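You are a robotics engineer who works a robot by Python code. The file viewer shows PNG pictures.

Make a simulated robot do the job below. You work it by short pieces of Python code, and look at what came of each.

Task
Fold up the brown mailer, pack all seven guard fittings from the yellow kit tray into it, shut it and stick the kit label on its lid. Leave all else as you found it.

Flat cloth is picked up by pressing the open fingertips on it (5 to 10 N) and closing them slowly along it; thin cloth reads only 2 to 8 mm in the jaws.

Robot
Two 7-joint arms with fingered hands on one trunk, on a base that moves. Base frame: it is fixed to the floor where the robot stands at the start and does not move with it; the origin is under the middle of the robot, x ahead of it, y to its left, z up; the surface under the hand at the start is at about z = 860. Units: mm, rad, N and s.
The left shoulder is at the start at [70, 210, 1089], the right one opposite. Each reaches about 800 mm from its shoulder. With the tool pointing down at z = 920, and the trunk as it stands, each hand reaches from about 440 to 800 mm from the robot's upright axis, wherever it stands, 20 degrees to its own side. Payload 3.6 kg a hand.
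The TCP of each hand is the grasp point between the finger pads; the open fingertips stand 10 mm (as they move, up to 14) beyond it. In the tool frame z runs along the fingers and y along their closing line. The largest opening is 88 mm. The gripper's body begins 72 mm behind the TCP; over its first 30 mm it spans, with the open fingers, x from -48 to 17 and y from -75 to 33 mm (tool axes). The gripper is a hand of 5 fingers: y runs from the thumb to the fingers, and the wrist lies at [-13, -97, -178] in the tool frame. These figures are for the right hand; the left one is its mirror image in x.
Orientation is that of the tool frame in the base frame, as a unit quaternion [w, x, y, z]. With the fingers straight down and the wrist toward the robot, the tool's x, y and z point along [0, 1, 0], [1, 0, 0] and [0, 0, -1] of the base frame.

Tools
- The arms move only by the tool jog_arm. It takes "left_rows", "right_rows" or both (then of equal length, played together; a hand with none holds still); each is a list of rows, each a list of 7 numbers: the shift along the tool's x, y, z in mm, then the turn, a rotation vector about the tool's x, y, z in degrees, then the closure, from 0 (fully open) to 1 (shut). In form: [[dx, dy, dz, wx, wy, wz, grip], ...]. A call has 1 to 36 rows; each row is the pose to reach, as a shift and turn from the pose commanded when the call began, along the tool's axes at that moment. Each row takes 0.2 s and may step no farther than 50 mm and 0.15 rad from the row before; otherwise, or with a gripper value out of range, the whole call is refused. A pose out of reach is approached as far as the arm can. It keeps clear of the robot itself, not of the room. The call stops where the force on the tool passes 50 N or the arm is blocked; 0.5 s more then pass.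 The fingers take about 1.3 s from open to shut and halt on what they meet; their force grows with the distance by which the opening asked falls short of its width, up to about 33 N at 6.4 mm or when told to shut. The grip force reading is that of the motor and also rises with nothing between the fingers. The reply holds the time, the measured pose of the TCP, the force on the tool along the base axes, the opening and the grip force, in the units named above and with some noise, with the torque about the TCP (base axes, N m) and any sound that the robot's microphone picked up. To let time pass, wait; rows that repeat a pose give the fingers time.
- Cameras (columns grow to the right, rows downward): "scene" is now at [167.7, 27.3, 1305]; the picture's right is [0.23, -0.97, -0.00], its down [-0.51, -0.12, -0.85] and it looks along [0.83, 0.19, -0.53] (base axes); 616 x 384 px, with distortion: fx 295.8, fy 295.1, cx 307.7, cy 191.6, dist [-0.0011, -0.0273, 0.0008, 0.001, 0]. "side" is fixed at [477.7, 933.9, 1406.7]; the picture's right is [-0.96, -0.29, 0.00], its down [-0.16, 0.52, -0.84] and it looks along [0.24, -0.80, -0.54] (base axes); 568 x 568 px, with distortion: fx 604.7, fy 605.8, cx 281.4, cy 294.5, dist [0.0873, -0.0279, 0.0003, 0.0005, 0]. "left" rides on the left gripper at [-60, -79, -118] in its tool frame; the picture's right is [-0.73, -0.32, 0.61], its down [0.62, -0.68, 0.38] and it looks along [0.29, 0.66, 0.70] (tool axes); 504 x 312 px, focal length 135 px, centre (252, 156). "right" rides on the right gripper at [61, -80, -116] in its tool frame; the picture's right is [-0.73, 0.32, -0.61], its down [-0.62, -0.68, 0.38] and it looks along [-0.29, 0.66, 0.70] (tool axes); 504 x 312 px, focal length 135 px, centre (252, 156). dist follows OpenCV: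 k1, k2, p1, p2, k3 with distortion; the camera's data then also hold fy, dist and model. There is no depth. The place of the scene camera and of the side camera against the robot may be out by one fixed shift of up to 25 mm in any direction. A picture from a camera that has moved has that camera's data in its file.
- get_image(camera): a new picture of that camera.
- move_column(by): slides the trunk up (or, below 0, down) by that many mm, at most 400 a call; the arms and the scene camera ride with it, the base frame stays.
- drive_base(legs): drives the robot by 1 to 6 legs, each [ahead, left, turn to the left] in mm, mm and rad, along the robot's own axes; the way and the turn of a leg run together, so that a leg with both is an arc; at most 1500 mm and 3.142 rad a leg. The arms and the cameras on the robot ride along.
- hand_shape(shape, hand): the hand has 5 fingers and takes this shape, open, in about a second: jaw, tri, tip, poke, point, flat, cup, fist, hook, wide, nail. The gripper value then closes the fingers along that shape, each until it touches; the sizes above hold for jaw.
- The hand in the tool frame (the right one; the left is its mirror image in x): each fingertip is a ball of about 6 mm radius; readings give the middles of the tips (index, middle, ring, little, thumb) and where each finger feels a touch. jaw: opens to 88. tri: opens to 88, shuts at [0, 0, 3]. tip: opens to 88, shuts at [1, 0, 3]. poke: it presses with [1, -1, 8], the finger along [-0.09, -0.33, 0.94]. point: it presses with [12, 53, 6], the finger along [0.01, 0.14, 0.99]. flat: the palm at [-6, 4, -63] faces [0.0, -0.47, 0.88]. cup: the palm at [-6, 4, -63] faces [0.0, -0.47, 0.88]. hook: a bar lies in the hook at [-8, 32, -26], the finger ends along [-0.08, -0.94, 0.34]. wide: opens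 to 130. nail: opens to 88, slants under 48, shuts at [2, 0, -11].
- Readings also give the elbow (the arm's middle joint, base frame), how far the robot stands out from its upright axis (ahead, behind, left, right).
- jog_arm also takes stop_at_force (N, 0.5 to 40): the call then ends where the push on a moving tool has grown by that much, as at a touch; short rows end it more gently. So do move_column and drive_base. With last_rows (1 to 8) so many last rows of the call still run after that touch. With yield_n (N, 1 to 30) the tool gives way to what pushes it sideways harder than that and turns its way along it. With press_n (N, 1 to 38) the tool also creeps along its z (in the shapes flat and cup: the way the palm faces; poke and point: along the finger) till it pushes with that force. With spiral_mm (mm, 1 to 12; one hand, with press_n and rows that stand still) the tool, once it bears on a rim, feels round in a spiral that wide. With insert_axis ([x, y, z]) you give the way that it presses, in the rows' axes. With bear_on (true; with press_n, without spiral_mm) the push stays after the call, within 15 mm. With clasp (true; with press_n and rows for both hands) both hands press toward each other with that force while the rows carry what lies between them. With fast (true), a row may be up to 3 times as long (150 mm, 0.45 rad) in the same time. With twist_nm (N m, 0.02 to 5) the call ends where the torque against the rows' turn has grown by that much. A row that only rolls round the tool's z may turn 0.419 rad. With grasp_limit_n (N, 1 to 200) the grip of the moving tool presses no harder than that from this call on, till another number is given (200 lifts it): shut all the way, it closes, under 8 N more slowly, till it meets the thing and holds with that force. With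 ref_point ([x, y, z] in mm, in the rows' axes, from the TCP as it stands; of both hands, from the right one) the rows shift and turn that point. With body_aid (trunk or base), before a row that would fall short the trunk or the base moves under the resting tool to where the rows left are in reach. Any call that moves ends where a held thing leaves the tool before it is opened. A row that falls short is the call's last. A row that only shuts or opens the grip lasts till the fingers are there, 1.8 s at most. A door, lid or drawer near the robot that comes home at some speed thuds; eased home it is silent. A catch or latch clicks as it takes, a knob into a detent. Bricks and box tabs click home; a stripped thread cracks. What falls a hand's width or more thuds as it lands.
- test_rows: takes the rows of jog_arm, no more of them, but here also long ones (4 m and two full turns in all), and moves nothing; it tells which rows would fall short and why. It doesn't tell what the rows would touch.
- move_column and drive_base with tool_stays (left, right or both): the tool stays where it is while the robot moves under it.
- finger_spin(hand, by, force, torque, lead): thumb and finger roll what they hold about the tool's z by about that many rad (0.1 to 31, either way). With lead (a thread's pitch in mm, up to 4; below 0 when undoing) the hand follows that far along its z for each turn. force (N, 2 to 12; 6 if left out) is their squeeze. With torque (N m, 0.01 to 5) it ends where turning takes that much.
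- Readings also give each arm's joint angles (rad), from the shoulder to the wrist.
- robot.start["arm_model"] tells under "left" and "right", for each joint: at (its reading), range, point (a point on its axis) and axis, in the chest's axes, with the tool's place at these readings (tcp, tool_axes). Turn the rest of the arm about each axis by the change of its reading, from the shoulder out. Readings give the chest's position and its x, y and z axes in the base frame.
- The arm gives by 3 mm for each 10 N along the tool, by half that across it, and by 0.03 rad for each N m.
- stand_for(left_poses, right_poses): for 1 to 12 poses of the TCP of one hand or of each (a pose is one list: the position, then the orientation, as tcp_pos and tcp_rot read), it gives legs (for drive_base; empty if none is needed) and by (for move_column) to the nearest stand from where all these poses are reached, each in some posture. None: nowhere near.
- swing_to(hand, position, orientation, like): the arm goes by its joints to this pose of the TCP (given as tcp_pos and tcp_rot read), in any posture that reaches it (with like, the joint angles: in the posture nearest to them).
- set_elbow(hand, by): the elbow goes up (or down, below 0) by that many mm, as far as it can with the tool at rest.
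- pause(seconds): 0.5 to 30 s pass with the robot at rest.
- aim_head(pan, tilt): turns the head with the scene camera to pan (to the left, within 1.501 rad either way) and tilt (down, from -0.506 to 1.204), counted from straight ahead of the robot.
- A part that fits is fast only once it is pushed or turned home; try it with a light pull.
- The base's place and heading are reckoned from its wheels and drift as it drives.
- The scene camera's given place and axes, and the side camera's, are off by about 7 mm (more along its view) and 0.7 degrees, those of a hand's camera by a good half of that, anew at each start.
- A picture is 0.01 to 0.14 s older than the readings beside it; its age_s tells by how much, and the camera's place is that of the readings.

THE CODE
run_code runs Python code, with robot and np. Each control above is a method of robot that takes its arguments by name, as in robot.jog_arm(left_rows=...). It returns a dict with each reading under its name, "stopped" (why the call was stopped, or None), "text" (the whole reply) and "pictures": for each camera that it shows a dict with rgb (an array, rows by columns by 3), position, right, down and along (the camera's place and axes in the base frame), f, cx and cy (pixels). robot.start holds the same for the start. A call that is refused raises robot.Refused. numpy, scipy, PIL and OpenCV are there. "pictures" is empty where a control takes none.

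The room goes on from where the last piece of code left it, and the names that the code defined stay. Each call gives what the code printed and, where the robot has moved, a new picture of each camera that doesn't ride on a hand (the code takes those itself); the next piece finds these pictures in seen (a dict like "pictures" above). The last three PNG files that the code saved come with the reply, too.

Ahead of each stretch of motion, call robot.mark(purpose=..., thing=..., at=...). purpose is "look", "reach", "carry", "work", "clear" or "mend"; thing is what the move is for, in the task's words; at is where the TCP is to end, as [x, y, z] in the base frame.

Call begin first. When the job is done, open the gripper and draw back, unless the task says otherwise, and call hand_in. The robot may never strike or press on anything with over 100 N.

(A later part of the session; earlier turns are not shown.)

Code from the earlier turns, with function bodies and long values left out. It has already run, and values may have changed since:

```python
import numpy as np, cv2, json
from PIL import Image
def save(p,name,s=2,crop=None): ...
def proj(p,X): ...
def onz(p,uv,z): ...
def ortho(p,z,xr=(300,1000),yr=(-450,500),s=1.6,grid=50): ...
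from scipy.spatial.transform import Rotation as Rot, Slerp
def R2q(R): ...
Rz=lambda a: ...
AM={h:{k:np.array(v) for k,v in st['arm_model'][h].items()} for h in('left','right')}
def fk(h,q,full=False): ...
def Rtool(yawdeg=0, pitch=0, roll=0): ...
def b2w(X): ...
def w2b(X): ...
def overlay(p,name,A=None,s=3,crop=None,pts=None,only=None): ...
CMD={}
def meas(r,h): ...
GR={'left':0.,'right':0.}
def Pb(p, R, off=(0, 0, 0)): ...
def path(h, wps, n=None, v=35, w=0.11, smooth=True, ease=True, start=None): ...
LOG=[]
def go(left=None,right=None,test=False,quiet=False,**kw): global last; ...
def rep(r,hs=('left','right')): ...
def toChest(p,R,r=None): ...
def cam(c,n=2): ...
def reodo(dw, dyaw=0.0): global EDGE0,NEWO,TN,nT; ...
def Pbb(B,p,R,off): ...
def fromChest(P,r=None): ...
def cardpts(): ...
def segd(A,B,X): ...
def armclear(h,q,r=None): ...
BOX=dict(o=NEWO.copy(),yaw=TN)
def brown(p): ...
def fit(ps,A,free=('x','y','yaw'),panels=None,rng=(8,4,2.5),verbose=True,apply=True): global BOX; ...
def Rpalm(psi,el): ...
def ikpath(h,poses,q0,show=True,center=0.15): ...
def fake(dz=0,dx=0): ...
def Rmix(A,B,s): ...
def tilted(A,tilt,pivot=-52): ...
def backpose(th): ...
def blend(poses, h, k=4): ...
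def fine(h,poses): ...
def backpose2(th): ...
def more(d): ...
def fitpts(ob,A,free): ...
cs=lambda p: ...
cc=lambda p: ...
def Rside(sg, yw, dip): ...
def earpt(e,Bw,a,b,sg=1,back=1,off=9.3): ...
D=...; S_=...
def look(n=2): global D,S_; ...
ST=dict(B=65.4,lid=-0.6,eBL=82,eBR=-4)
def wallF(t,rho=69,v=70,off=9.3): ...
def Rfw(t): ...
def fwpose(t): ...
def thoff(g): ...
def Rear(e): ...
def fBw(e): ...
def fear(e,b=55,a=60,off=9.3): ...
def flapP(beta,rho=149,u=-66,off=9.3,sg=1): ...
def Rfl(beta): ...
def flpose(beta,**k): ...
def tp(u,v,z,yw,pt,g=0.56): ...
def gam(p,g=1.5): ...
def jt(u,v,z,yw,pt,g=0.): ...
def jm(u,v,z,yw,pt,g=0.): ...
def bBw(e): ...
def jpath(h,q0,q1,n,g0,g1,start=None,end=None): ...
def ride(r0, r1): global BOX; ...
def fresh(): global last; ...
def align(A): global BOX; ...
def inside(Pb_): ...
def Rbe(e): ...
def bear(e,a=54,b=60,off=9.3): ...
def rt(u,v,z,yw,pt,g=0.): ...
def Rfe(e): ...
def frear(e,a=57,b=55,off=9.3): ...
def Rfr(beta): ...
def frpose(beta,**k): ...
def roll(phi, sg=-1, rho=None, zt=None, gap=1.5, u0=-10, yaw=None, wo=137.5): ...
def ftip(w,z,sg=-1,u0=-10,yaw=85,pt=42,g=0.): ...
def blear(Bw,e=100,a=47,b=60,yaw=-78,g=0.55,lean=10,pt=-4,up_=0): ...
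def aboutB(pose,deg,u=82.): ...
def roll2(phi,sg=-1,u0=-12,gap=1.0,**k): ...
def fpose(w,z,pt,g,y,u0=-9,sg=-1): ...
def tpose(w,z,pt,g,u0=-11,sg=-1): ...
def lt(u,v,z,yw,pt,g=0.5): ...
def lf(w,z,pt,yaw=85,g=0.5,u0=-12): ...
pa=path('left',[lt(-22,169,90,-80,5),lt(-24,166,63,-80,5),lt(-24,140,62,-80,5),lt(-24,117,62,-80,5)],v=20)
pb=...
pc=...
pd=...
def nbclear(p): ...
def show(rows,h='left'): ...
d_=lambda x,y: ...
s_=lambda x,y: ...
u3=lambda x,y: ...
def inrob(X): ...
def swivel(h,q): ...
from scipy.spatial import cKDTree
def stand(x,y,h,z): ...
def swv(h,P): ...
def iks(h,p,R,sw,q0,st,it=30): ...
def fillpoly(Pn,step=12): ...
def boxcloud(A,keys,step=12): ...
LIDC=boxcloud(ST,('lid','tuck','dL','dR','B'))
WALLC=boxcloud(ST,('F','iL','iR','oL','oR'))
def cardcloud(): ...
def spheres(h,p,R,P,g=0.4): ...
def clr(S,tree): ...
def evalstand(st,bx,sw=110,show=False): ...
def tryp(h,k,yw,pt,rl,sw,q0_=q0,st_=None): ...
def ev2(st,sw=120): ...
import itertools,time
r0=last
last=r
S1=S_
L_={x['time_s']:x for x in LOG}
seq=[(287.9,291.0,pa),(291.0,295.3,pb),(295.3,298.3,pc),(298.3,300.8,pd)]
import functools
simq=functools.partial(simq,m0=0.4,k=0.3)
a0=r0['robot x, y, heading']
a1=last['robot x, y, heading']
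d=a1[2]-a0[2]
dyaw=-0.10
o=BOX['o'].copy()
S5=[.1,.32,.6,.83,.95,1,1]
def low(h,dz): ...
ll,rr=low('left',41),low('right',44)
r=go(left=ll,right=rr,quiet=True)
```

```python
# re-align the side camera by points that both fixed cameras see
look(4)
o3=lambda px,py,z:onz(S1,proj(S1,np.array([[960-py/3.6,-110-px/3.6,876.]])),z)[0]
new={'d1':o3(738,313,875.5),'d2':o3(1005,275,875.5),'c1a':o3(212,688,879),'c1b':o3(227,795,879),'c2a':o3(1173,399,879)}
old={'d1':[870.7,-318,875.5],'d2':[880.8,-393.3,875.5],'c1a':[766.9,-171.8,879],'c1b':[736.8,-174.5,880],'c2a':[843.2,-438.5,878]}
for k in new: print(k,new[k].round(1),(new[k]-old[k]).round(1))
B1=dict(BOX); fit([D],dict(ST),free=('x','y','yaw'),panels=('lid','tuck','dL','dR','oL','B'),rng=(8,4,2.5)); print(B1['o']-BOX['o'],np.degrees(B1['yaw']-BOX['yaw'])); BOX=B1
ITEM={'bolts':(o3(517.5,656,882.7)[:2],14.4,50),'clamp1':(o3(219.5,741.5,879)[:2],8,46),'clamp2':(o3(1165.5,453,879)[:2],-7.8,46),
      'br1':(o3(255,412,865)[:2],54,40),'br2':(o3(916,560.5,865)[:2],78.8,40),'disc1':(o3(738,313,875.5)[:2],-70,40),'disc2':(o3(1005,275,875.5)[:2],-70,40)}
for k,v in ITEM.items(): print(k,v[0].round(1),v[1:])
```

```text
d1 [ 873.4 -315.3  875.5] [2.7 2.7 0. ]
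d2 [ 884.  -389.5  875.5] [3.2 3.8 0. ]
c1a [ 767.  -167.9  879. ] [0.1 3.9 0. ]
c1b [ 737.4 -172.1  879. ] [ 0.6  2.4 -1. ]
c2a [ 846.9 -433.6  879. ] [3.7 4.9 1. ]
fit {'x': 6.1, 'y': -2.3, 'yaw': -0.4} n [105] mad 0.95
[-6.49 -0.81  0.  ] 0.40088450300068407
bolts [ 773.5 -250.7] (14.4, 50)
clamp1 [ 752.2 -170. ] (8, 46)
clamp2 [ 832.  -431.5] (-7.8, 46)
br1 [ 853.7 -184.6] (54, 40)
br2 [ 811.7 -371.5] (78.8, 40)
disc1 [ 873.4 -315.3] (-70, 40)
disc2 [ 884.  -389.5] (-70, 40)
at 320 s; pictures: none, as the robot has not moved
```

```python
B1=dict(o=BOX['o'].copy(),yaw=BOX['yaw']); reodo(np.array([0,3.,0]),0.004); BOX=B1
CARDC=cardcloud(); TC=cKDTree(CARDC)
DISP=np.array([[x,y,z] for x in np.arange(800,950,10) for y in np.arange(-90,45,10) for z in (880,905,935)],float); TD=cKDTree(DISP)
def report(rows,q0,h='right',st=None,start=None,every=1,verbose=True):
    st=st or last; o=simq(h,rows,q0,st,start or CMD[h]); TL=cKDTree(b2w(LIDC)); TW=cKDTree(b2w(WALLC)); qp=np.array(q0); lo,hi=AM[h]['range'].T; T=[]
    for i,((q,e,P),(p,R,g)) in enumerate(zip(o,rows)):
        S=spheres(h,p,R,P,g); c,l,w,d=clr(S,TC),clr(S,TL),clr(S,TW),clr(S,TD); dq=np.abs(q-qp).max(); qp=q; m=np.minimum(q-lo,hi-q).min()
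        T.append((e,c[0],l[0],w[0],d[0],dq,m,np.linalg.norm(P[5]-P[1])))
        if verbose and (i%every==0 or i==len(rows)-1): print(i,p.round(),q.round(2),'e%.0f sw%.0f card%.0f(%d) lid%.0f(%d) wall%.0f(%d) disp%.0f dq%.2f d%.0f'%(e,np.degrees(swv(h,P)),*c,*l,*w,d[0],dq,T[-1][-1]))
    T=np.array(T); print('=> emax %.1f card %.0f lid %.0f wall %.0f disp %.0f dqmax %.2f margin %.2f d %.0f-%.0f sw_end %.0f'%(T[:,0].max(),*T[:,1:5].min(0),T[:,5].max(),T[:,6].min(),T[:,7].min(),T[:,7].max(),np.degrees(swv(h,o[-1][2]))),o[-1][0].round(2))
    return o[-1][0]
def PW(xy,z,yw,pt=0,rl=0,off=(0,0,0)):
    R=Rtool(yw,pt,rl); return np.array([*xy,z],float)-R@np.array(off,float),R
pr,Rr=CMD['right']
hov=PW(ITEM['bolts'][0],945,14.4,-6)
w1=[(pr+[0,0,2],Rr,0.62),(pr+[0,0,45]+Rz(BOX['yaw'])@[0,1,0],Rr,0.55),(pr+[0,0,92],Rr,0.5),(*PW((735,-50),1005,75,0),0.4),(*PW((755,-190),990,28,-5),0.3),(*hov,0.3)]
rows1=path('right',w1,v=40,w=0.13)
q1=report(rows1,last['right_joint angles'])
```

```text
0 [729.  81. 878.] [ 1.33  0.52 -2.22  1.24 -0.39  0.64  1.27] e0 sw122 card137(4) lid38(15) wall-20(18) disp16 dq0.02 d520
1 [729.  81. 879.] [ 1.32  0.52 -2.21  1.25 -0.4   0.64  1.28] e0 sw122 card137(4) lid38(15) wall-20(18) disp17 dq0.01 d520
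2 [729.  81. 881.] [ 1.33  0.53 -2.21  1.25 -0.41  0.64  1.29] e0 sw121 card138(4) lid38(15) wall-18(18) disp19 dq0.01 d519
3 [728.  82. 921.] [ 1.44  0.57 -2.24  1.39 -0.44  0.62  1.38] e0 sw122 card151(19) lid37(16) wall0(23) disp40 dq0.13 d497
4 [729.  82. 964.] [ 1.56  0.62 -2.26  1.5  -0.47  0.63  1.47] e0 sw122 card156(19) lid38(16) wall24(23) disp57 dq0.12 d477
5 [729.  78. 977.] [ 1.62  0.66 -2.29  1.58 -0.5   0.55  1.58] e0 sw122 card149(19) lid45(17) wall36(23) disp64 dq0.11 d462
6 [730.  67. 986.] [ 1.68  0.7  -2.34  1.68 -0.53  0.44  1.71] e0 sw123 card136(19) lid53(18) wall43(23) disp71 dq0.13 d443
7 [731.  50. 993.] [ 1.75  0.76 -2.42  1.78 -0.58  0.34  1.84] e0 sw125 card120(19) lid60(18) wall49(23) disp78 dq0.13 d423
8 [731.  28. 998.] [ 1.84  0.8  -2.52  1.87 -0.63  0.23  1.97] e0 sw128 card104(19) lid70(18) wall59(23) disp84 dq0.13 d403
9 [ 732.    4. 1002.] [ 1.94  0.84 -2.56  1.96 -0.71  0.13  2.12] e73 sw127 card89(19) lid78(21) wall72(23) disp89 dq0.15 d383
10 [ 733.  -20. 1004.] [ 2.13  0.87 -2.56  2.09 -0.8   0.01  2.29] e239 sw124 card77(19) lid88(21) wall89(23) disp87 dq0.19 d350
11 [ 735.  -43. 1005.] [ 2.43  0.9  -2.56  2.32 -0.64 -0.12  2.17] e468 sw121 card68(19) lid102(21) wall106(23) disp85 dq0.30 d292
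12 [ 736.  -63. 1005.] [ 2.89  1.02 -2.56  2.5  -0.28 -0.24  1.76] e757 sw115 card62(19) lid117(21) wall122(23) disp82 dq0.45 d243
13 [ 738.  -82. 1004.] [ 2.96  1.27 -2.56  2.5   0.54 -0.3   1.03] e744 sw99 card59(19) lid133(21) wall140(23) disp78 dq0.82 d243
14 [ 740. -101. 1003.] [ 2.02  1.38 -2.56  2.21  0.83 -0.48  0.65] e61 sw111 card58(19) lid151(21) wall158(23) disp73 dq0.93 d322
15 [ 743. -121. 1001.] [ 1.84  1.45 -2.44  2.19  0.79 -0.55  0.71] e0 sw111 card57(19) lid171(21) wall178(23) disp68 dq0.18 d325
16 [ 746. -142.  998.] [ 1.75  1.51 -2.34  2.2   0.75 -0.61  0.79] e0 sw109 card59(19) lid192(21) wall200(23) disp68 dq0.10 d323
17 [ 750. -165.  995.] [ 1.68  1.56 -2.28  2.2   0.71 -0.65  0.88] e0 sw109 card62(19) lid216(21) wall224(23) disp76 dq0.09 d324
18 [ 755. -189.  990.] [ 1.64  1.61 -2.25  2.19  0.68 -0.68  0.96] e0 sw109 card68(19) lid242(21) wall250(23) disp91 dq0.08 d327
19 [ 762. -216.  975.] [ 1.59  1.62 -2.24  2.13  0.63 -0.66  1.06] e0 sw111 card75(19) lid272(21) wall258(19) disp111 dq0.10 d341
20 [ 770. -240.  955.] [ 1.54  1.61 -2.25  2.05  0.57 -0.62  1.17] e0 sw115 card72(12) lid292(19) wall262(19) disp130 dq0.11 d360
21 [ 774. -251.  945.] [ 1.5   1.6  -2.24  2.01  0.54 -0.6   1.23] e0 sw117 card69(12) lid296(19) wall265(19) disp141 dq0.06 d370
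=> emax 756.8 card 57 lid 37 wall -20 disp 16 dqmax 0.93 margin 0.01 d 243-520 sw_end 117 [ 1.5   1.6  -2.24  2.01  0.54 -0.6   1.23]
at 320 s; pictures: none, as the robot has not moved
```

```python
def simq(h,rows,q0,st,start,m0=0.4,k=0.3,lam=1e-3,sub=3):
    q=np.array(q0,float); lo,hi=AM[h]['range'].T; out=[]; prev=start
    for p1,R1,g in rows:
        for s in np.arange(1,sub+1)/sub:
            p,R=toChest(prev[0]*(1-s)+p1*s,prev[1]@Rot.from_rotvec(Rot.from_matrix(prev[1].T@R1).as_rotvec()*s).as_matrix(),st)
            for it in range(3):
                pp,Rr,P,A=fk(h,q,True); e=np.r_[(p-pp)/300,Rot.from_matrix(R@Rr.T).as_rotvec()]; J=np.vstack([np.cross(A,pp-P).T/300,A.T])
                Jp=J.T@np.linalg.inv(J@J.T+lam*np.eye(6)); gr=np.maximum(0,1-(q-lo)/m0)-np.maximum(0,1-(hi-q)/m0)
                nv=np.linalg.svd(J)[2][-1]; dq=Jp@e+(k if it==0 else 0)*nv*(nv@gr)/sub
                v=np.clip(q+dq,lo+.08,hi-.08)-(q+dq); j=np.abs(v).argmax()
                if abs(v[j])>0 and abs(nv[j])>0.05: dq=dq+nv*np.clip(v[j]/nv[j],-.2,.2)
                q=np.clip(q+dq*min(1,0.3/(np.abs(dq).max()+1e-9)),lo+.01,hi-.01)
        pp,Rr,P,A=fk(h,q,True); out.append((q.copy(),np.linalg.norm(p-pp)+300*Rot.from_matrix(R@Rr.T).magnitude(),fromChest(P,st))); prev=(p1,R1)
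    return out
gr_=PW(ITEM['bolts'][0],875,14.4,-6)
for via,via2 in (((735,-50),(755,-190)),((765,-50),(780,-190)),((790,-60),(795,-190))):
  for yv in (60,80,100):
    w1=[(pr+[0,0,2],Rr,0.62),(pr+[0,0,45],Rr,0.55),(pr+[0,0,90],Rr,0.5),(*PW(via,985,yv,-2),0.4),(*PW(via2,975,yv/2.5,-6),0.3),(*hov,0.3)]
    rows1=path('right',w1,v=40,w=0.13); print(via,yv,len(rows1))
    q1=report(rows1,last['right_joint angles'],verbose=False); report(path('right',[(*gr_,0.3)],start=(*hov,0.3)),q1,start=hov,verbose=False)
```

```text
(735, -50) 60 22
=> emax 64.9 card -37 lid 37 wall -20 disp 16 dqmax 1.49 margin 0.01 d 326-520 sw_end 30 [-0.26  0.35  0.52  2.01 -2.63  1.38  2.99]
=> emax 5.9 card -45 lid 295 wall 242 disp 139 dqmax 0.11 margin 0.01 d 376-413 sw_end 21 [-0.2   0.19  0.56  1.82 -2.71  1.22  2.84]
(735, -50) 80 21
=> emax 33.1 card -44 lid 37 wall -20 disp 16 dqmax 1.33 margin 0.01 d 338-520 sw_end 21 [-0.19  0.24  0.59  2.01 -2.68  1.4   2.92]
=> emax 16.9 card -43 lid 295 wall 242 disp 139 dqmax 0.11 margin 0.01 d 376-413 sw_end 21 [-0.2   0.2   0.55  1.82 -2.71  1.22  2.84]
(735, -50) 100 22
=> emax 444.0 card 60 lid 37 wall -20 disp 16 dqmax 0.32 margin 0.01 d 350-520 sw_end 114 [ 1.03  1.55 -1.7   2.01 -2.53  0.65  2.99]
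=> emax 461.2 card -36 lid 295 wall 242 disp 139 dqmax 1.33 margin 0.01 d 377-413 sw_end 32 [-0.28  0.31  0.46  1.82 -2.65  1.16  2.98]
(765, -50) 60 22
=> emax 58.8 card -37 lid 37 wall -20 disp 16 dqmax 1.31 margin 0.01 d 352-520 sw_end 30 [-0.26  0.35  0.52  2.01 -2.63  1.38  2.99]
=> emax 5.9 card -45 lid 295 wall 242 disp 139 dqmax 0.11 margin 0.01 d 376-413 sw_end 21 [-0.2   0.19  0.56  1.82 -2.71  1.22  2.84]
(765, -50) 80 21
=> emax 29.2 card -40 lid 37 wall -20 disp 16 dqmax 1.36 margin 0.01 d 361-520 sw_end 30 [-0.26  0.35  0.52  2.01 -2.63  1.38  2.99]
=> emax 5.9 card -45 lid 295 wall 242 disp 139 dqmax 0.11 margin 0.01 d 376-413 sw_end 21 [-0.2   0.19  0.56  1.82 -2.71  1.22  2.84]
(765, -50) 100 22
=> emax 440.8 card 79 lid 37 wall -20 disp 16 dqmax 0.49 margin 0.01 d 369-520 sw_end 114 [ 0.72  1.55 -1.39  2.   -2.52  0.65  2.99]
=> emax 446.2 card -38 lid 295 wall 242 disp 139 dqmax 1.00 margin 0.01 d 377-413 sw_end 26 [-0.24  0.25  0.51  1.82 -2.69  1.19  2.9 ]
(790, -60) 60 22
=> emax 178.6 card -39 lid 37 wall -20 disp 16 dqmax 1.25 margin 0.01 d 367-520 sw_end 30 [-0.26  0.35  0.52  2.01 -2.63  1.38  2.99]
=> emax 5.9 card -45 lid 295 wall 242 disp 139 dqmax 0.11 margin 0.01 d 376-413 sw_end 21 [-0.2   0.19  0.56  1.82 -2.71  1.22  2.84]
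(790, -60) 80 21
=> emax 33.5 card -44 lid 37 wall -20 disp 16 dqmax 1.41 margin 0.01 d 370-520 sw_end 21 [-0.19  0.24  0.59  2.01 -2.68  1.4   2.92]
=> emax 16.9 card -43 lid 295 wall 242 disp 139 dqmax 0.11 margin 0.01 d 376-413 sw_end 21 [-0.2   0.2   0.55  1.82 -2.71  1.22  2.84]
(790, -60) 100 22
=> emax 126.7 card -44 lid 37 wall -20 disp 16 dqmax 1.09 margin 0.01 d 370-520 sw_end 21 [-0.19  0.24  0.59  2.01 -2.68  1.4   2.92]
=> emax 16.9 card -43 lid 295 wall 242 disp 139 dqmax 0.11 margin 0.01 d 376-413 sw_end 21 [-0.2   0.2   0.55  1.82 -2.71  1.22  2.84]
at 320 s; pictures: none, as the robot has not moved
```

```python
def canon(q):
    q=np.array(q,float)
    if q[5]>0: q[4]+=np.pi*(1 if q[4]<0.6 else -1); q[5]*=-1; q[6]-=np.pi*np.sign(q[6])
    return q
def post(pose,sw,seeds=None,h='right',st=None):
    best=None
    for s in seeds or ([1.2,1.3,-2.0,1.6,0.5,-0.6,1.3],[0.9,1.2,-1.6,1.2,2.1,-0.7,-1.0],[1.3,0.4,-2.1,1.5,0.6,-1.0,1.8]):
        q,e,m,P=iks(h,*pose,sw,s,st or last,it=50)
        if q[5]>0 and h=='right': q,e,m,P=iks(h,*pose,sw,canon(q),st or last)
        sc=(e>1,q[5]>0,-m)
        if best is None or sc<best[0]: best=(sc,q,e,m,P)
    return best[1:]
def info(nm,pose,sw):
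    q,e,m,P=post(pose,sw); S=spheres('right',*pose,P); print(nm,'sw',sw,q.round(2),'e%.0f m%.2f card%.0f(%d) d%.0f'%(e,m,*clr(S,TC),np.linalg.norm(P[5]-P[1]))); return q
for sw in (115,125):
    for k,pt,rl,yw in (('bolts',-6,0,None),('clamp1',-3,0,None),('clamp2',-3,0,None),('clamp2',-3,15,None),('clamp2',-3,-15,None),('br1',0,0,None),('br1',0,-10,None),('br2',0,0,None),('br2',0,12,None),('br2',0,-12,None),('br2',0,0,-101),('disc1',0,0,None),('disc2',0,0,None)):
        info('%s %s %s %s'%(k,pt,rl,yw),PW(ITEM[k][0],873,yw or ITEM[k][1],pt,rl),sw)
    for u,v,yw in ((28,-61,0),(-31,90,0),(-31,55,0),(-38,-64,90),(-38,-2,90),(30,29,0),(30,77,0)):
        info('box %s'%((u,v,yw),),Pb([u,v,11],Rtool(yw,-3)),sw)
```

```text
bolts -6 0 None sw 115 [ 0.04  1.38 -0.86  1.82  0.38 -0.55  1.26] e0 m0.70 card28(10) d414
clamp1 -3 0 None sw 115 [ 0.84  1.27 -1.77  1.96  0.12 -0.86  1.79] e0 m0.55 card24(11) d382
clamp2 -3 0 None sw 115 [-0.47  1.31 -0.2   1.35  0.83 -0.36  0.9 ] e0 m0.68 card26(10) d503
clamp2 -3 15 None sw 115 [-0.48  1.26 -0.17  1.19  2.05 -0.26 -0.23] e0 m0.67 card18(10) d529
clamp2 -3 -15 None sw 115 [-0.23  1.34 -0.48  1.44  0.45 -0.64  1.18] e0 m0.77 card36(10) d487
br1 0 0 None sw 115 [ 0.87  1.2  -1.61  1.39  2.02 -0.26 -0.79] e0 m0.84 card85(8) d497
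br1 0 -10 None sw 115 [ 0.86  1.22 -1.63  1.52  0.91 -0.19  0.22] e0 m0.94 card78(9) d475
br2 0 0 None sw 115 [ 0.28  1.24 -0.9   0.88  2.5  -1.   -1.95] e0 m0.37 card51(8) d566
br2 0 12 None sw 115 [ 0.64  1.03 -1.24  0.39  2.51 -1.37 -1.93] e0 m0.05 card56(5) d598
br2 0 -12 None sw 115 [-0.15  1.29 -0.49  1.12  2.52 -0.75 -2.08] e0 m0.34 card33(9) d538
br2 0 0 -101 sw 115 [ 0.89  1.18 -1.62  1.33  1.03 -1.38  2.6 ] e0 m0.04 card89(8) d506
disc1 0 0 None sw 115 [ 1.03  1.08 -1.77  1.32  0.83 -1.21  2.31] e0 m0.20 card103(8) d509
disc2 0 0 None sw 115 [ 0.86  1.16 -1.56  1.18  0.81 -1.09  2.12] e0 m0.32 card90(8) d529
box (28, -61, 0) sw 115 [ 1.35  0.24 -2.24  1.52  0.55 -0.9   1.91] e0 m0.32 card125(9) d474
box (-31, 90, 0) sw 115 [ 1.33 -0.21 -2.31  1.36  0.74 -1.04  2.08] e0 m0.19 card147(4) d502
box (-31, 55, 0) sw 115 [ 1.35 -0.1  -2.31  1.47  0.67 -1.05  2.11] e0 m0.26 card142(4) d482
box (-38, -64, 90) sw 115 [ 1.33  0.43 -2.18  1.46  2.07 -0.39 -1.03] e0 m0.38 card123(9) d484
box (-38, -2, 90) sw 115 [ 1.34  0.26 -2.21  1.39  2.02 -0.35 -0.87] e0 m0.36 card132(8) d496
box (30, 29, 0) sw 115 [ 1.33 -0.03 -2.26  1.31  0.71 -0.92  1.91] e0 m0.31 card135(4) d510
box (30, 77, 0) sw 115 [ 1.31 -0.18 -2.27  1.15  0.81 -0.91  1.87] e0 m0.22 card139(4) d533
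bolts -6 0 None sw 125 [ 0.84  1.42 -1.76  1.82  0.25 -0.5   1.53] e0 m0.70 card40(11) d414
clamp1 -3 0 None sw 125 [ 1.23  1.2  -2.24  1.96  0.09 -0.84  1.98] e0 m0.33 card33(12) d382
clamp2 -3 0 None sw 125 [-0.29  1.41 -0.52  1.35  0.72 -0.28  1.16] e0 m0.86 card38(10) d503
clamp2 -3 15 None sw 125 [-0.38  1.35 -0.41  1.19  2.49 -0.18 -0.52] e0 m0.37 card28(10) d529
clamp2 -3 -15 None sw 125 [ 0.18  1.42 -1.02  1.44  0.43 -0.59  1.37] e0 m0.82 card49(10) d487
br1 0 0 None sw 125 [ 1.15  1.17 -2.01  1.39  2.49 -0.17 -1.13] e0 m0.38 card103(9) d497
br1 0 -10 None sw 125 [ 1.18  1.19 -2.05  1.52  0.39 -0.12  0.86] e0 m0.51 card95(9) d475
br2 0 0 None sw 125 [ 0.49  1.28 -1.26  0.88  2.7  -0.97 -2.03] e0 m0.16 card63(9) d566
br2 0 12 None sw 125 [ 0.7   1.04 -1.46  0.39  2.68 -1.35 -1.96] e0 m0.07 card61(5) d598
br2 0 -12 None sw 125 [ 0.08  1.36 -0.87  1.12  2.76 -0.7  -2.21] e0 m0.10 card46(9) d538
br2 0 0 -101 sw 125 [ 1.15  1.16 -2.    1.33  1.15 -1.28  2.66] e0 m0.13 card108(8) d506
disc1 0 0 None sw 125 [ 1.23  1.05 -2.09  1.32  0.94 -1.13  2.38] e0 m0.29 card121(8) d509
disc2 0 0 None sw 125 [ 1.09  1.14 -1.92  1.18  0.92 -1.01  2.2 ] e0 m0.40 card107(8) d529
box (28, -61, 0) sw 125 [ 1.44  0.16 -2.39  1.52  0.59 -0.83  2.04] e0 m0.17 card139(9) d474
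box (-31, 90, 0) sw 125 [ 1.41 -0.29 -2.43  1.36  0.83 -0.96  2.17] e0 m0.11 card165(3) d502
box (-31, 55, 0) sw 125 [ 1.43 -0.19 -2.43  1.47  0.74 -0.97  2.21] e0 m0.14 card162(3) d482
box (-38, -64, 90) sw 125 [ 1.42  0.36 -2.35  1.46  2.4  -0.29 -1.25] e0 m0.21 card134(9) d484
box (-38, -2, 90) sw 125 [ 1.42  0.19 -2.36  1.39  2.37 -0.26 -1.09] e0 m0.20 card146(9) d496
box (30, 29, 0) sw 125 [ 1.41 -0.1  -2.39  1.31  0.78 -0.85  2.01] e0 m0.17 card154(4) d510
box (30, 77, 0) sw 125 [ 1.38 -0.24 -2.4   1.15  0.9  -0.84  1.96] e0 m0.16 card157(3) d533
at 320 s; pictures: none, as the robot has not moved
```

```python
GP={'bolts':(14.4,-6,0),'clamp1':(8,-3,0),'clamp2':(-7.8,-3,-15),'br1':(54,-3,-20),'br2':(-101.2,0,12),'disc1':(-70,0,0),'disc2':(-70,0,0)}
for k,(yw,pt,rl) in GP.items():
    for z in (873,940): info('%s z%d'%(k,z),PW(ITEM[k][0],z,yw,pt,rl),118)
pl,Rl=CMD['left']; ev=Rz(BOX['yaw'])@np.array([0,1.,0])
rowsR=[(pr+[0,0,1],Rr,0.62),(pr+[0,0,3],Rr,0.55)]+path('right',[(pr+[0,0,100],Rr,0.5)],start=(pr+[0,0,3],Rr,0.55),v=40)
qa=report(rowsR,last['right_joint angles'],verbose=False)
hov=PW(ITEM['bolts'][0],945,14.4,-6); qh=info('hov',hov,125)
TL=cKDTree(b2w(LIDC)); TW=cKDTree(b2w(WALLC))
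for s in np.linspace(0,1,11):
    q=qa*(1-s)+qh*s; p,R,P,A=fk('right',q,True); p=fromChest(p); R=np.array(last['chest axes']).T@R; P=fromChest(P); S=spheres('right',p,R,P)
    print(round(s,1),p.round(),'sw%.0f'%np.degrees(swv('right',P)),[np.round(clr(S,T)).tolist() for T in (TC,TL,TW,TD)])
```

```text
bolts z873 sw 118 [ 0.23  1.41 -1.08  1.82  0.35 -0.53  1.34] e0 m0.70 card33(10) d414
bolts z940 sw 118 [ 1.32  1.58 -2.08  2.    0.51 -0.58  1.26] e0 m0.48 card67(12) d373
clamp1 z873 sw 118 [ 0.98  1.25 -1.92  1.96  0.11 -0.85  1.85] e0 m0.55 card27(11) d382
clamp1 z940 sw 118 [ 1.49  1.35 -2.32  2.15  0.26 -0.9   1.78] e0 m0.24 card47(13) d335
clamp2 z873 sw 118 [-0.15  1.37 -0.6   1.44  0.45 -0.63  1.24] e0 m0.79 card39(10) d487
clamp2 z940 sw 118 [ 2.03  1.67 -2.71  1.64  0.58 -0.7   1.17] e0 m-0.15 card79(10) d451
br1 z873 sw 118 [ 1.01  1.2  -1.84  1.61  0.21 -0.38  0.88] e0 m0.72 card79(9) d456
br1 z940 sw 118 [ 1.43  1.31 -2.16  1.8   0.42 -0.44  0.74] e0 m0.41 card112(10) d417
br2 z873 sw 118 [ 0.88  1.23 -1.68  1.48  0.85 -1.32  2.89] e0 m0.10 card77(9) d481
br2 z940 sw 118 [ 1.3   1.36 -2.01  1.68  0.93 -1.4   2.88] e0 m0.01 card112(10) d443
disc1 z873 sw 118 [ 1.09  1.07 -1.87  1.32  0.86 -1.19  2.33] e0 m0.23 card109(8) d509
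disc1 z940 sw 118 [ 1.4   1.18 -2.08  1.52  0.93 -1.28  2.32] e0 m0.14 card145(9) d474
disc2 z873 sw 118 [ 0.93  1.16 -1.67  1.18  0.84 -1.07  2.14] e0 m0.35 card95(8) d529
disc2 z940 sw 118 [ 1.27  1.29 -1.94  1.39  0.91 -1.17  2.14] e0 m0.25 card134(9) d496
=> emax 0.0 card 138 lid 37 wall -20 disp 17 dqmax 0.09 margin 0.32 d 471-520 sw_end 120 [ 1.59  0.64 -2.24  1.53 -0.51  0.64  1.52]
hov sw 125 [-0.59  1.67 -0.23  2.01  0.45 -0.54  1.42] e0 m0.50 card73(12) d370
0.0 [729.  81. 978.] sw120 [[158.0, 19.0], [39.0, 16.0], [39.0, 23.0], [62.0, 24.0]]
0.1 [703. 102. 968.] sw111 [[130.0, 19.0], [57.0, 18.0], [15.0, 24.0], [83.0, 24.0]]
0.2 [701. 101. 963.] sw103 [[110.0, 19.0], [59.0, 18.0], [5.0, 24.0], [78.0, 17.0]]
0.3 [715.  79. 955.] sw99 [[80.0, 8.0], [56.0, 21.0], [16.0, 24.0], [63.0, 17.0]]
0.4 [735.  37. 942.] sw98 [[53.0, 8.0], [59.0, 21.0], [30.0, 23.0], [35.0, 21.0]]
0.5 [755. -20. 930.] sw100 [[34.0, 9.0], [99.0, 21.0], [90.0, 23.0], [12.0, 23.0]]
0.6 [769. -84. 921.] sw104 [[29.0, 10.0], [158.0, 23.0], [158.0, 23.0], [-9.0, 23.0]]
0.7 [ 777. -146.  920.] sw110 [[32.0, 10.0], [217.0, 23.0], [216.0, 19.0], [34.0, 23.0]]
0.8 [ 780. -198.  926.] sw116 [[43.0, 11.0], [266.0, 21.0], [245.0, 19.0], [88.0, 23.0]]
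0.9 [ 779. -234.  936.] sw121 [[59.0, 12.0], [298.0, 21.0], [262.0, 19.0], [125.0, 23.0]]
1.0 [ 774. -251.  945.] sw125 [[73.0, 12.0], [296.0, 19.0], [265.0, 19.0], [142.0, 23.0]]
at 320 s; pictures: none, as the robot has not moved
```

```python
hov=PW(ITEM['bolts'][0],955,14.4,-6); qh,e,m,P=iks('right',*hov,117,[1.32,1.58,-2.08,2.,0.51,-0.58,1.26],last); print(qh.round(2),e)
rowsR=[(pr+[0,0,1],Rr,0.62),(pr+[0,0,3],Rr,0.55)]+path('right',[(pr+[0,0,112],Rr,0.5)],start=(pr+[0,0,3],Rr,0.55),v=40)
qa=report(rowsR,last['right_joint angles'],verbose=False)
def jcheck(qa,qh,h='right'):
    TL=cKDTree(b2w(LIDC)); TW=cKDTree(b2w(WALLC))
    for s in np.linspace(0,1,11):
        q=qa*(1-s)+qh*s; p,R,P,A=fk(h,q,True); p=fromChest(p); R=np.array(last['chest axes']).T@R; P=fromChest(P); S=spheres(h,p,R,P)
        print(round(s,1),p.round(),'sw%.0f'%np.degrees(swv(h,P)),[np.round(clr(S,T)).tolist() for T in (TC,TL,TW,TD)])
jcheck(qa,qh)
rowsL=[(pl+[0,0,1],Rl,0.62),(pl+[0,0,3],Rl,0.55)]+path('left',[(pl+[0,0,45],Rl,0.55),(pl+[0,0,92]+4*ev,Rl,0.5),(pl+[0,0,118]+105*ev,Rl,0.5)],start=(pl+[0,0,3],Rl,0.55),v=40)
report(rowsL,last['left_joint angles'],h='left'); 
_=go(left=rowsL,right=rowsR,test=True)
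```

```text
[ 1.1   1.61 -1.82  2.03  0.57 -0.61  1.21] 0.04696192101370179
=> emax 0.0 card 138 lid 37 wall -20 disp 17 dqmax 0.09 margin 0.31 d 467-520 sw_end 120 [ 1.62  0.65 -2.25  1.56 -0.52  0.65  1.55]
0.0 [729.  81. 990.] sw120 [[160.0, 19.0], [41.0, 17.0], [51.0, 23.0], [70.0, 24.0]]
0.1 [735.  82. 991.] sw118 [[145.0, 19.0], [43.0, 17.0], [54.0, 23.0], [67.0, 24.0]]
0.2 [749.  74. 993.] sw115 [[134.0, 19.0], [37.0, 18.0], [56.0, 23.0], [61.0, 24.0]]
0.3 [766.  58. 992.] sw114 [[125.0, 19.0], [28.0, 21.0], [60.0, 23.0], [54.0, 24.0]]
0.4 [784.  32. 989.] sw113 [[118.0, 19.0], [26.0, 21.0], [74.0, 23.0], [45.0, 24.0]]
0.5 [800.  -3. 984.] sw112 [[112.0, 19.0], [49.0, 23.0], [103.0, 23.0], [38.0, 24.0]]
0.6 [811. -45. 976.] sw112 [[109.0, 19.0], [90.0, 23.0], [142.0, 23.0], [31.0, 24.0]]
0.7 [815. -94. 968.] sw113 [[101.0, 11.0], [142.0, 23.0], [186.0, 23.0], [35.0, 24.0]]
0.8 [ 810. -145.  961.] sw114 [[90.0, 11.0], [199.0, 23.0], [222.0, 19.0], [44.0, 23.0]]
0.9 [ 796. -198.  956.] sw115 [[82.0, 11.0], [254.0, 21.0], [245.0, 19.0], [90.0, 23.0]]
1.0 [ 774. -251.  955.] sw117 [[75.0, 12.0], [296.0, 19.0], [270.0, 19.0], [144.0, 23.0]]
0 [604. 310. 878.] [ 0.43  0.61 -0.7   1.4   1.47 -1.14 -1.32] e0 sw56 card394(21) lid45(17) wall-22(18) disp283 dq0.03 d495
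1 [604. 310. 880.] [ 0.44  0.63 -0.73  1.41  1.49 -1.12 -1.31] e0 sw57 card394(21) lid45(17) wall-20(18) disp283 dq0.02 d494
2 [604. 310. 893.] [ 0.45  0.66 -0.74  1.45  1.5  -1.12 -1.27] e0 sw59 card395(21) lid45(17) wall-12(21) disp283 dq0.04 d486
3 [604. 310. 920.] [ 0.48  0.7  -0.76  1.54  1.52 -1.14 -1.2 ] e0 sw60 card395(21) lid45(17) wall2(23) disp285 dq0.09 d471
4 [603. 312. 961.] [ 0.53  0.77 -0.76  1.64  1.55 -1.17 -1.1 ] e0 sw62 card398(21) lid46(17) wall22(23) disp294 dq0.10 d450
5 [597. 322. 979.] [ 0.56  0.82 -0.77  1.68  1.6  -1.17 -1.09] e0 sw65 card408(21) lid47(17) wall37(23) disp310 dq0.05 d444
6 [581. 352. 990.] [ 0.57  0.91 -0.76  1.67  1.69 -1.19 -1.15] e0 sw69 card436(21) lid50(18) wall52(23) disp345 dq0.09 d444
7 [564. 385. 994.] [ 0.57  0.99 -0.76  1.64  1.78 -1.2  -1.25] e0 sw73 card469(21) lid54(18) wall75(23) disp382 dq0.09 d451
8 [554. 402. 994.] [ 0.58  1.03 -0.77  1.61  1.84 -1.2  -1.31] e0 sw76 card473(0) lid61(21) wall90(23) disp401 dq0.06 d457
=> emax 0.0 card 394 lid 45 wall -22 disp 283 dqmax 0.10 margin 0.21 d 444-495 sw_end 76 [ 0.58  1.03 -0.77  1.61  1.84 -1.2  -1.31]
every row is in reach
left fingertips at the last pose, as now bent (base frame): [[555.0, 389.0, 995.0], [566.0, 395.0, 995.0], [579.0, 401.0, 996.0], [590.0, 408.0, 1007.0], [551.0, 406.0, 993.0]]
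right fingertips at the last pose, as now bent (base frame): [[718.0, 91.0, 988.0], [729.0, 98.0, 988.0], [742.0, 104.0, 990.0], [751.0, 114.0, 1000.0], [729.0, 79.0, 988.0]]
at 320 s; pictures: scene, side
```

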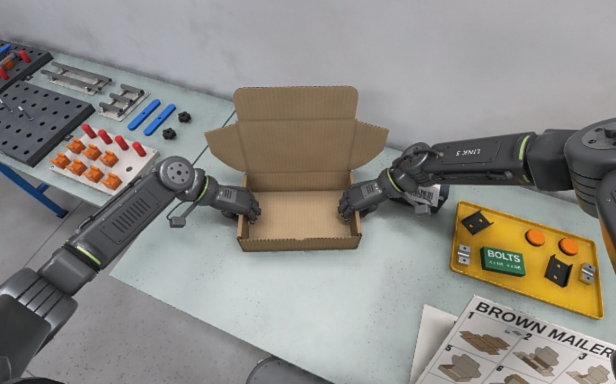

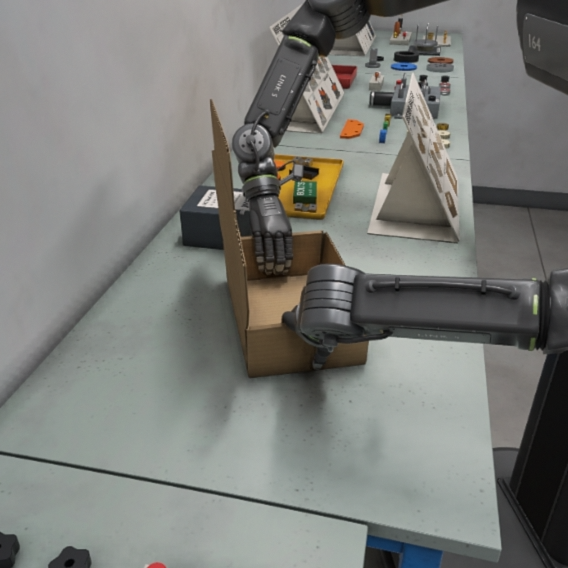

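```python
eu=Rz(BOX['yaw'])@np.array([1.,0,0])
rowsR=[(pr+[0,0,1],Rr,0.62),(pr+[0,0,3],Rr,0.55)]+path('right',[(pr+[0,0,45],Rr,0.55),(pr+[0,0,92]-2*ev,Rr,0.5),(pr+[0,0,125]-22*eu-30*ev,Rr,0.4)],start=(pr+[0,0,3],Rr,0.55),n=7)
qa=report(rowsR,last['right_joint angles'],verbose=False)
robot.mark(purpose='clear',thing='brown mailer',at=[float(x) for x in rowsR[-1][0]])
r=go(left=rowsL,right=rowsR,grasp_limit_n=15)
qa=np.array(r['right_joint angles']); jcheck(qa,qh)
look(3); ST=fit([S_],ST,free=('x','y','yaw','B'),panels=('lid','tuck','dL','dR','F'))
overlay(S_,'a.png',None,s=5,crop=(200,130,420,280)); save(D,'b.png',s=3,crop=(180,80,480,420))
```

```text
=> emax 0.0 card 138 lid 37 wall -20 disp 17 dqmax 0.08 margin 0.30 d 444-520 sw_end 119 [ 1.66  0.78 -2.26  1.67 -0.59  0.67  1.57]
t=322.7 stopped=None
 left joints allow a turn about the tool's z of: [2.094, -1.92]
 right joints allow a turn about the tool's z of: [0.524, -5.411]
 left: tcpB=[-15.3  234.27 132.7 ] cmdB=[-12.1  233.78 131.5 ] F_B=[0.72 0.29 0.5 ] w=44.1 g=0.0
   idx=[-19.92 206.22 132.45] mid=[ -6.22 206.37 132.97] thumb=[-15.57 262.16 128.23] q=[0.504, 1.011, -0.668, 1.641, 1.794, -1.236, -1.276] elb=[216.8, 469.9, 1192.3]
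 right: tcpB=[ -30.95 -163.56  138.7 ] cmdB=[ -31.88 -161.53  140.  ] F_B=[ 0.18 -0.09 -0.1 ] w=52.6 g=0.1
   idx=[ -39.19 -132.4   139.33] mid=[ -25.18 -129.93  138.39] thumb=[ -27.46 -196.45  131.64] q=[1.665, 0.784, -2.258, 1.669, -0.578, 0.672, 1.555] elb=[706.5, -266.1, 1342.6]
0.0 [ 724.   43. 1003.] sw119 [[141.0, 19.0], [65.0, 17.0], [61.0, 23.0], [82.0, 24.0]]
0.1 [ 730.   50. 1005.] sw117 [[128.0, 19.0], [64.0, 18.0], [67.0, 23.0], [81.0, 24.0]]
0.2 [ 742.   48. 1007.] sw115 [[118.0, 19.0], [57.0, 21.0], [72.0, 23.0], [76.0, 24.0]]
0.3 [ 759.   36. 1007.] sw113 [[111.0, 19.0], [45.0, 21.0], [79.0, 23.0], [69.0, 24.0]]
0.4 [ 778.   15. 1003.] sw112 [[107.0, 19.0], [44.0, 21.0], [93.0, 23.0], [60.0, 24.0]]
0.5 [794. -16. 996.] sw112 [[104.0, 19.0], [62.0, 23.0], [117.0, 23.0], [51.0, 24.0]]
0.6 [806. -54. 987.] sw112 [[104.0, 19.0], [98.0, 23.0], [151.0, 23.0], [42.0, 24.0]]
0.7 [811. -99. 977.] sw113 [[99.0, 11.0], [147.0, 23.0], [192.0, 23.0], [45.0, 24.0]]
0.8 [ 808. -149.  967.] sw114 [[89.0, 11.0], [201.0, 23.0], [228.0, 19.0], [51.0, 23.0]]
0.9 [ 795. -200.  959.] sw115 [[81.0, 11.0], [256.0, 21.0], [247.0, 19.0], [92.0, 23.0]]
1.0 [ 773. -250.  955.] sw117 [[74.0, 12.0], [296.0, 19.0], [269.0, 19.0], [143.0, 23.0]]
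fit {'x': -0.3, 'y': 0.1, 'yaw': 0.1, 'B': 89.3} n [124] mad 0.16
at 323 s; pictures: scene, side, a.png, b.png
```

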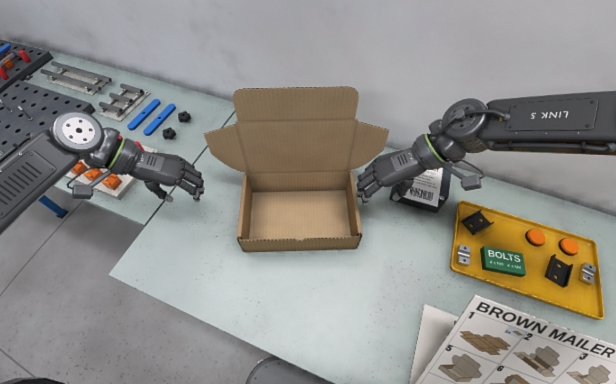

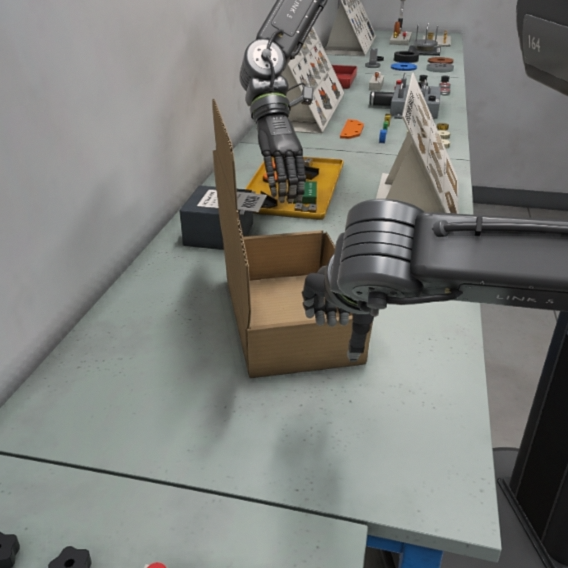

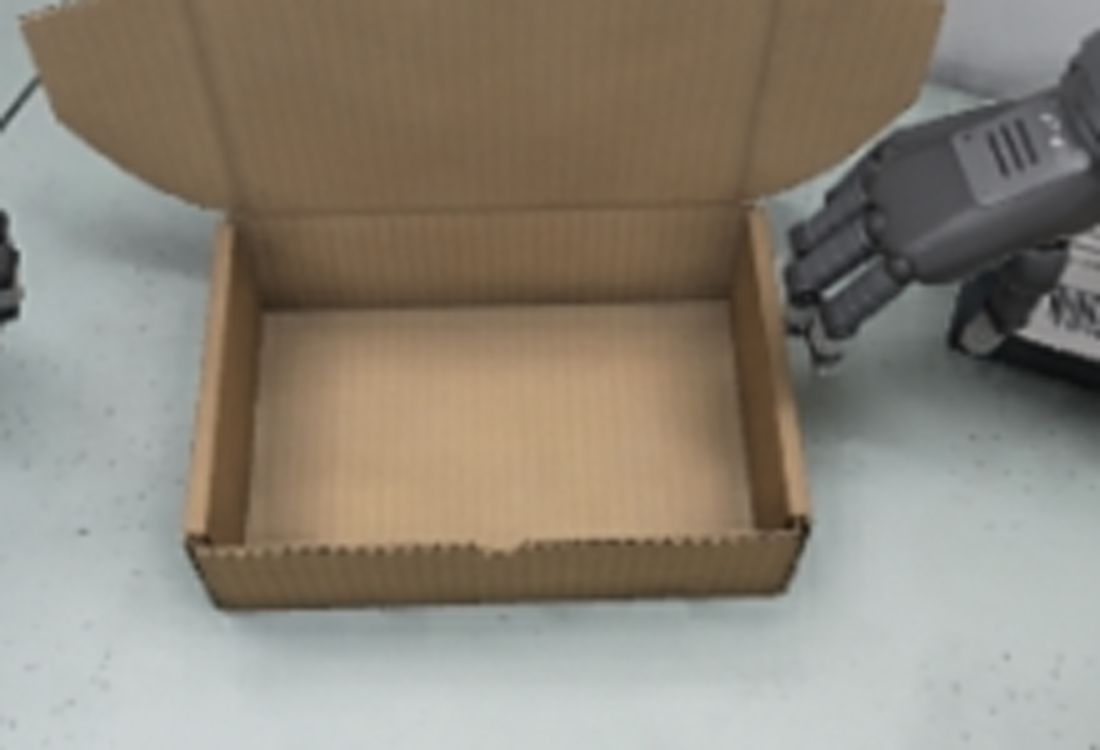

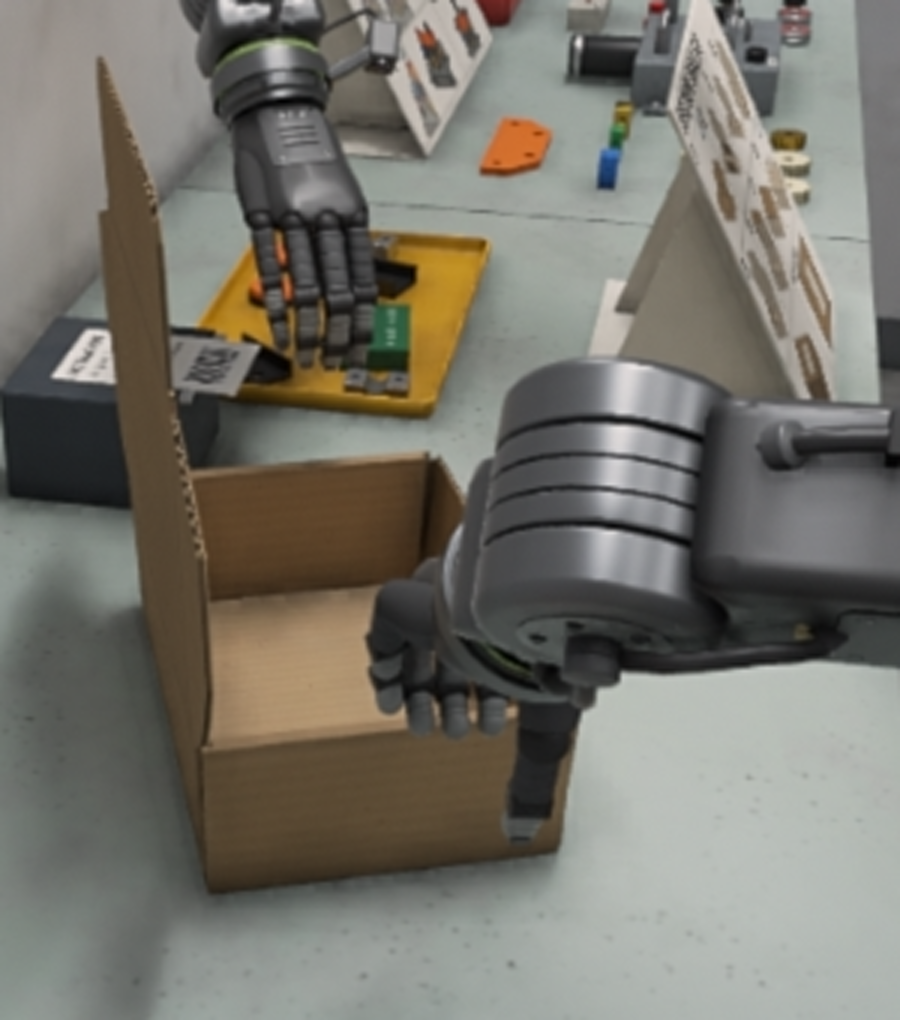

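```python
robot.mark(purpose='reach',thing='guard fitting (bolts box)',at=[773.,-251.,875.])
r=robot.swing_to(hand='right',position=[float(x) for x in hov[0]],orientation=[float(x) for x in R2q(hov[1])],like=[float(x) for x in qh]); last=r; LOG.append(r); rep(r,['right'])
r=robot.hand_shape(shape='tri',hand='right'); last=r; LOG.append(r); CMD['right']=hov; GR['right']=0.
print(r['right_tcp_pos'],hov[0],r['right_fingertips'],r['right_joint angles'],swivel('right',r['right_joint angles']),r['chest position'])
print(np.degrees(Rot.from_matrix(meas(r,'right')[1]@hov[1].T).as_rotvec()))
Rc=cam('right',4); look(3)
save(Rc,'a.png',s=3); Image.fromarray(ortho(Rc,876,xr=(680,960),yr=(-500,-110),s=3.6,grid=20)).save('b.png'); save(D,'c.png',s=4,crop=(220,20,480,260))
```

```text
t=324.8 stopped=None
 right: tcpB=[-128.5  -446.13   92.  ] cmdB=[ -32.  -161.5  140. ] F_B=[-0.71  0.16 -0.3 ] w=52.6 g=0.1
   idx=[ -96.91 -449.     86.25] mid=[ -99.62 -462.95   85.12] thumb=[-161.31 -437.89   91.69] q=[1.236, 1.616, -1.95, 2.037, 0.581, -0.613, 1.194] elb=[547.3, -456.8, 1320.0]
[774.0, -251.8, 956.3] [ 773.53 -250.65  955.  ] [[7.0, 46.6, 2.5], [-7.8, 50.0, 3.5], [-21.4, -5.5, -42.6], [-31.7, -6.5, -46.6], [0.6, -49.5, 1.0]] [1.236, 1.614, -1.948, 2.035, 0.583, -0.614, 1.19] (np.float64(116.21982834281502), np.float64(364.08337862222527)) [257.8, -23.9, 1337.3]
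[-0.08  0.2   0.09]
at 326 s; pictures: scene, side, a.png, b.png, c.png
```

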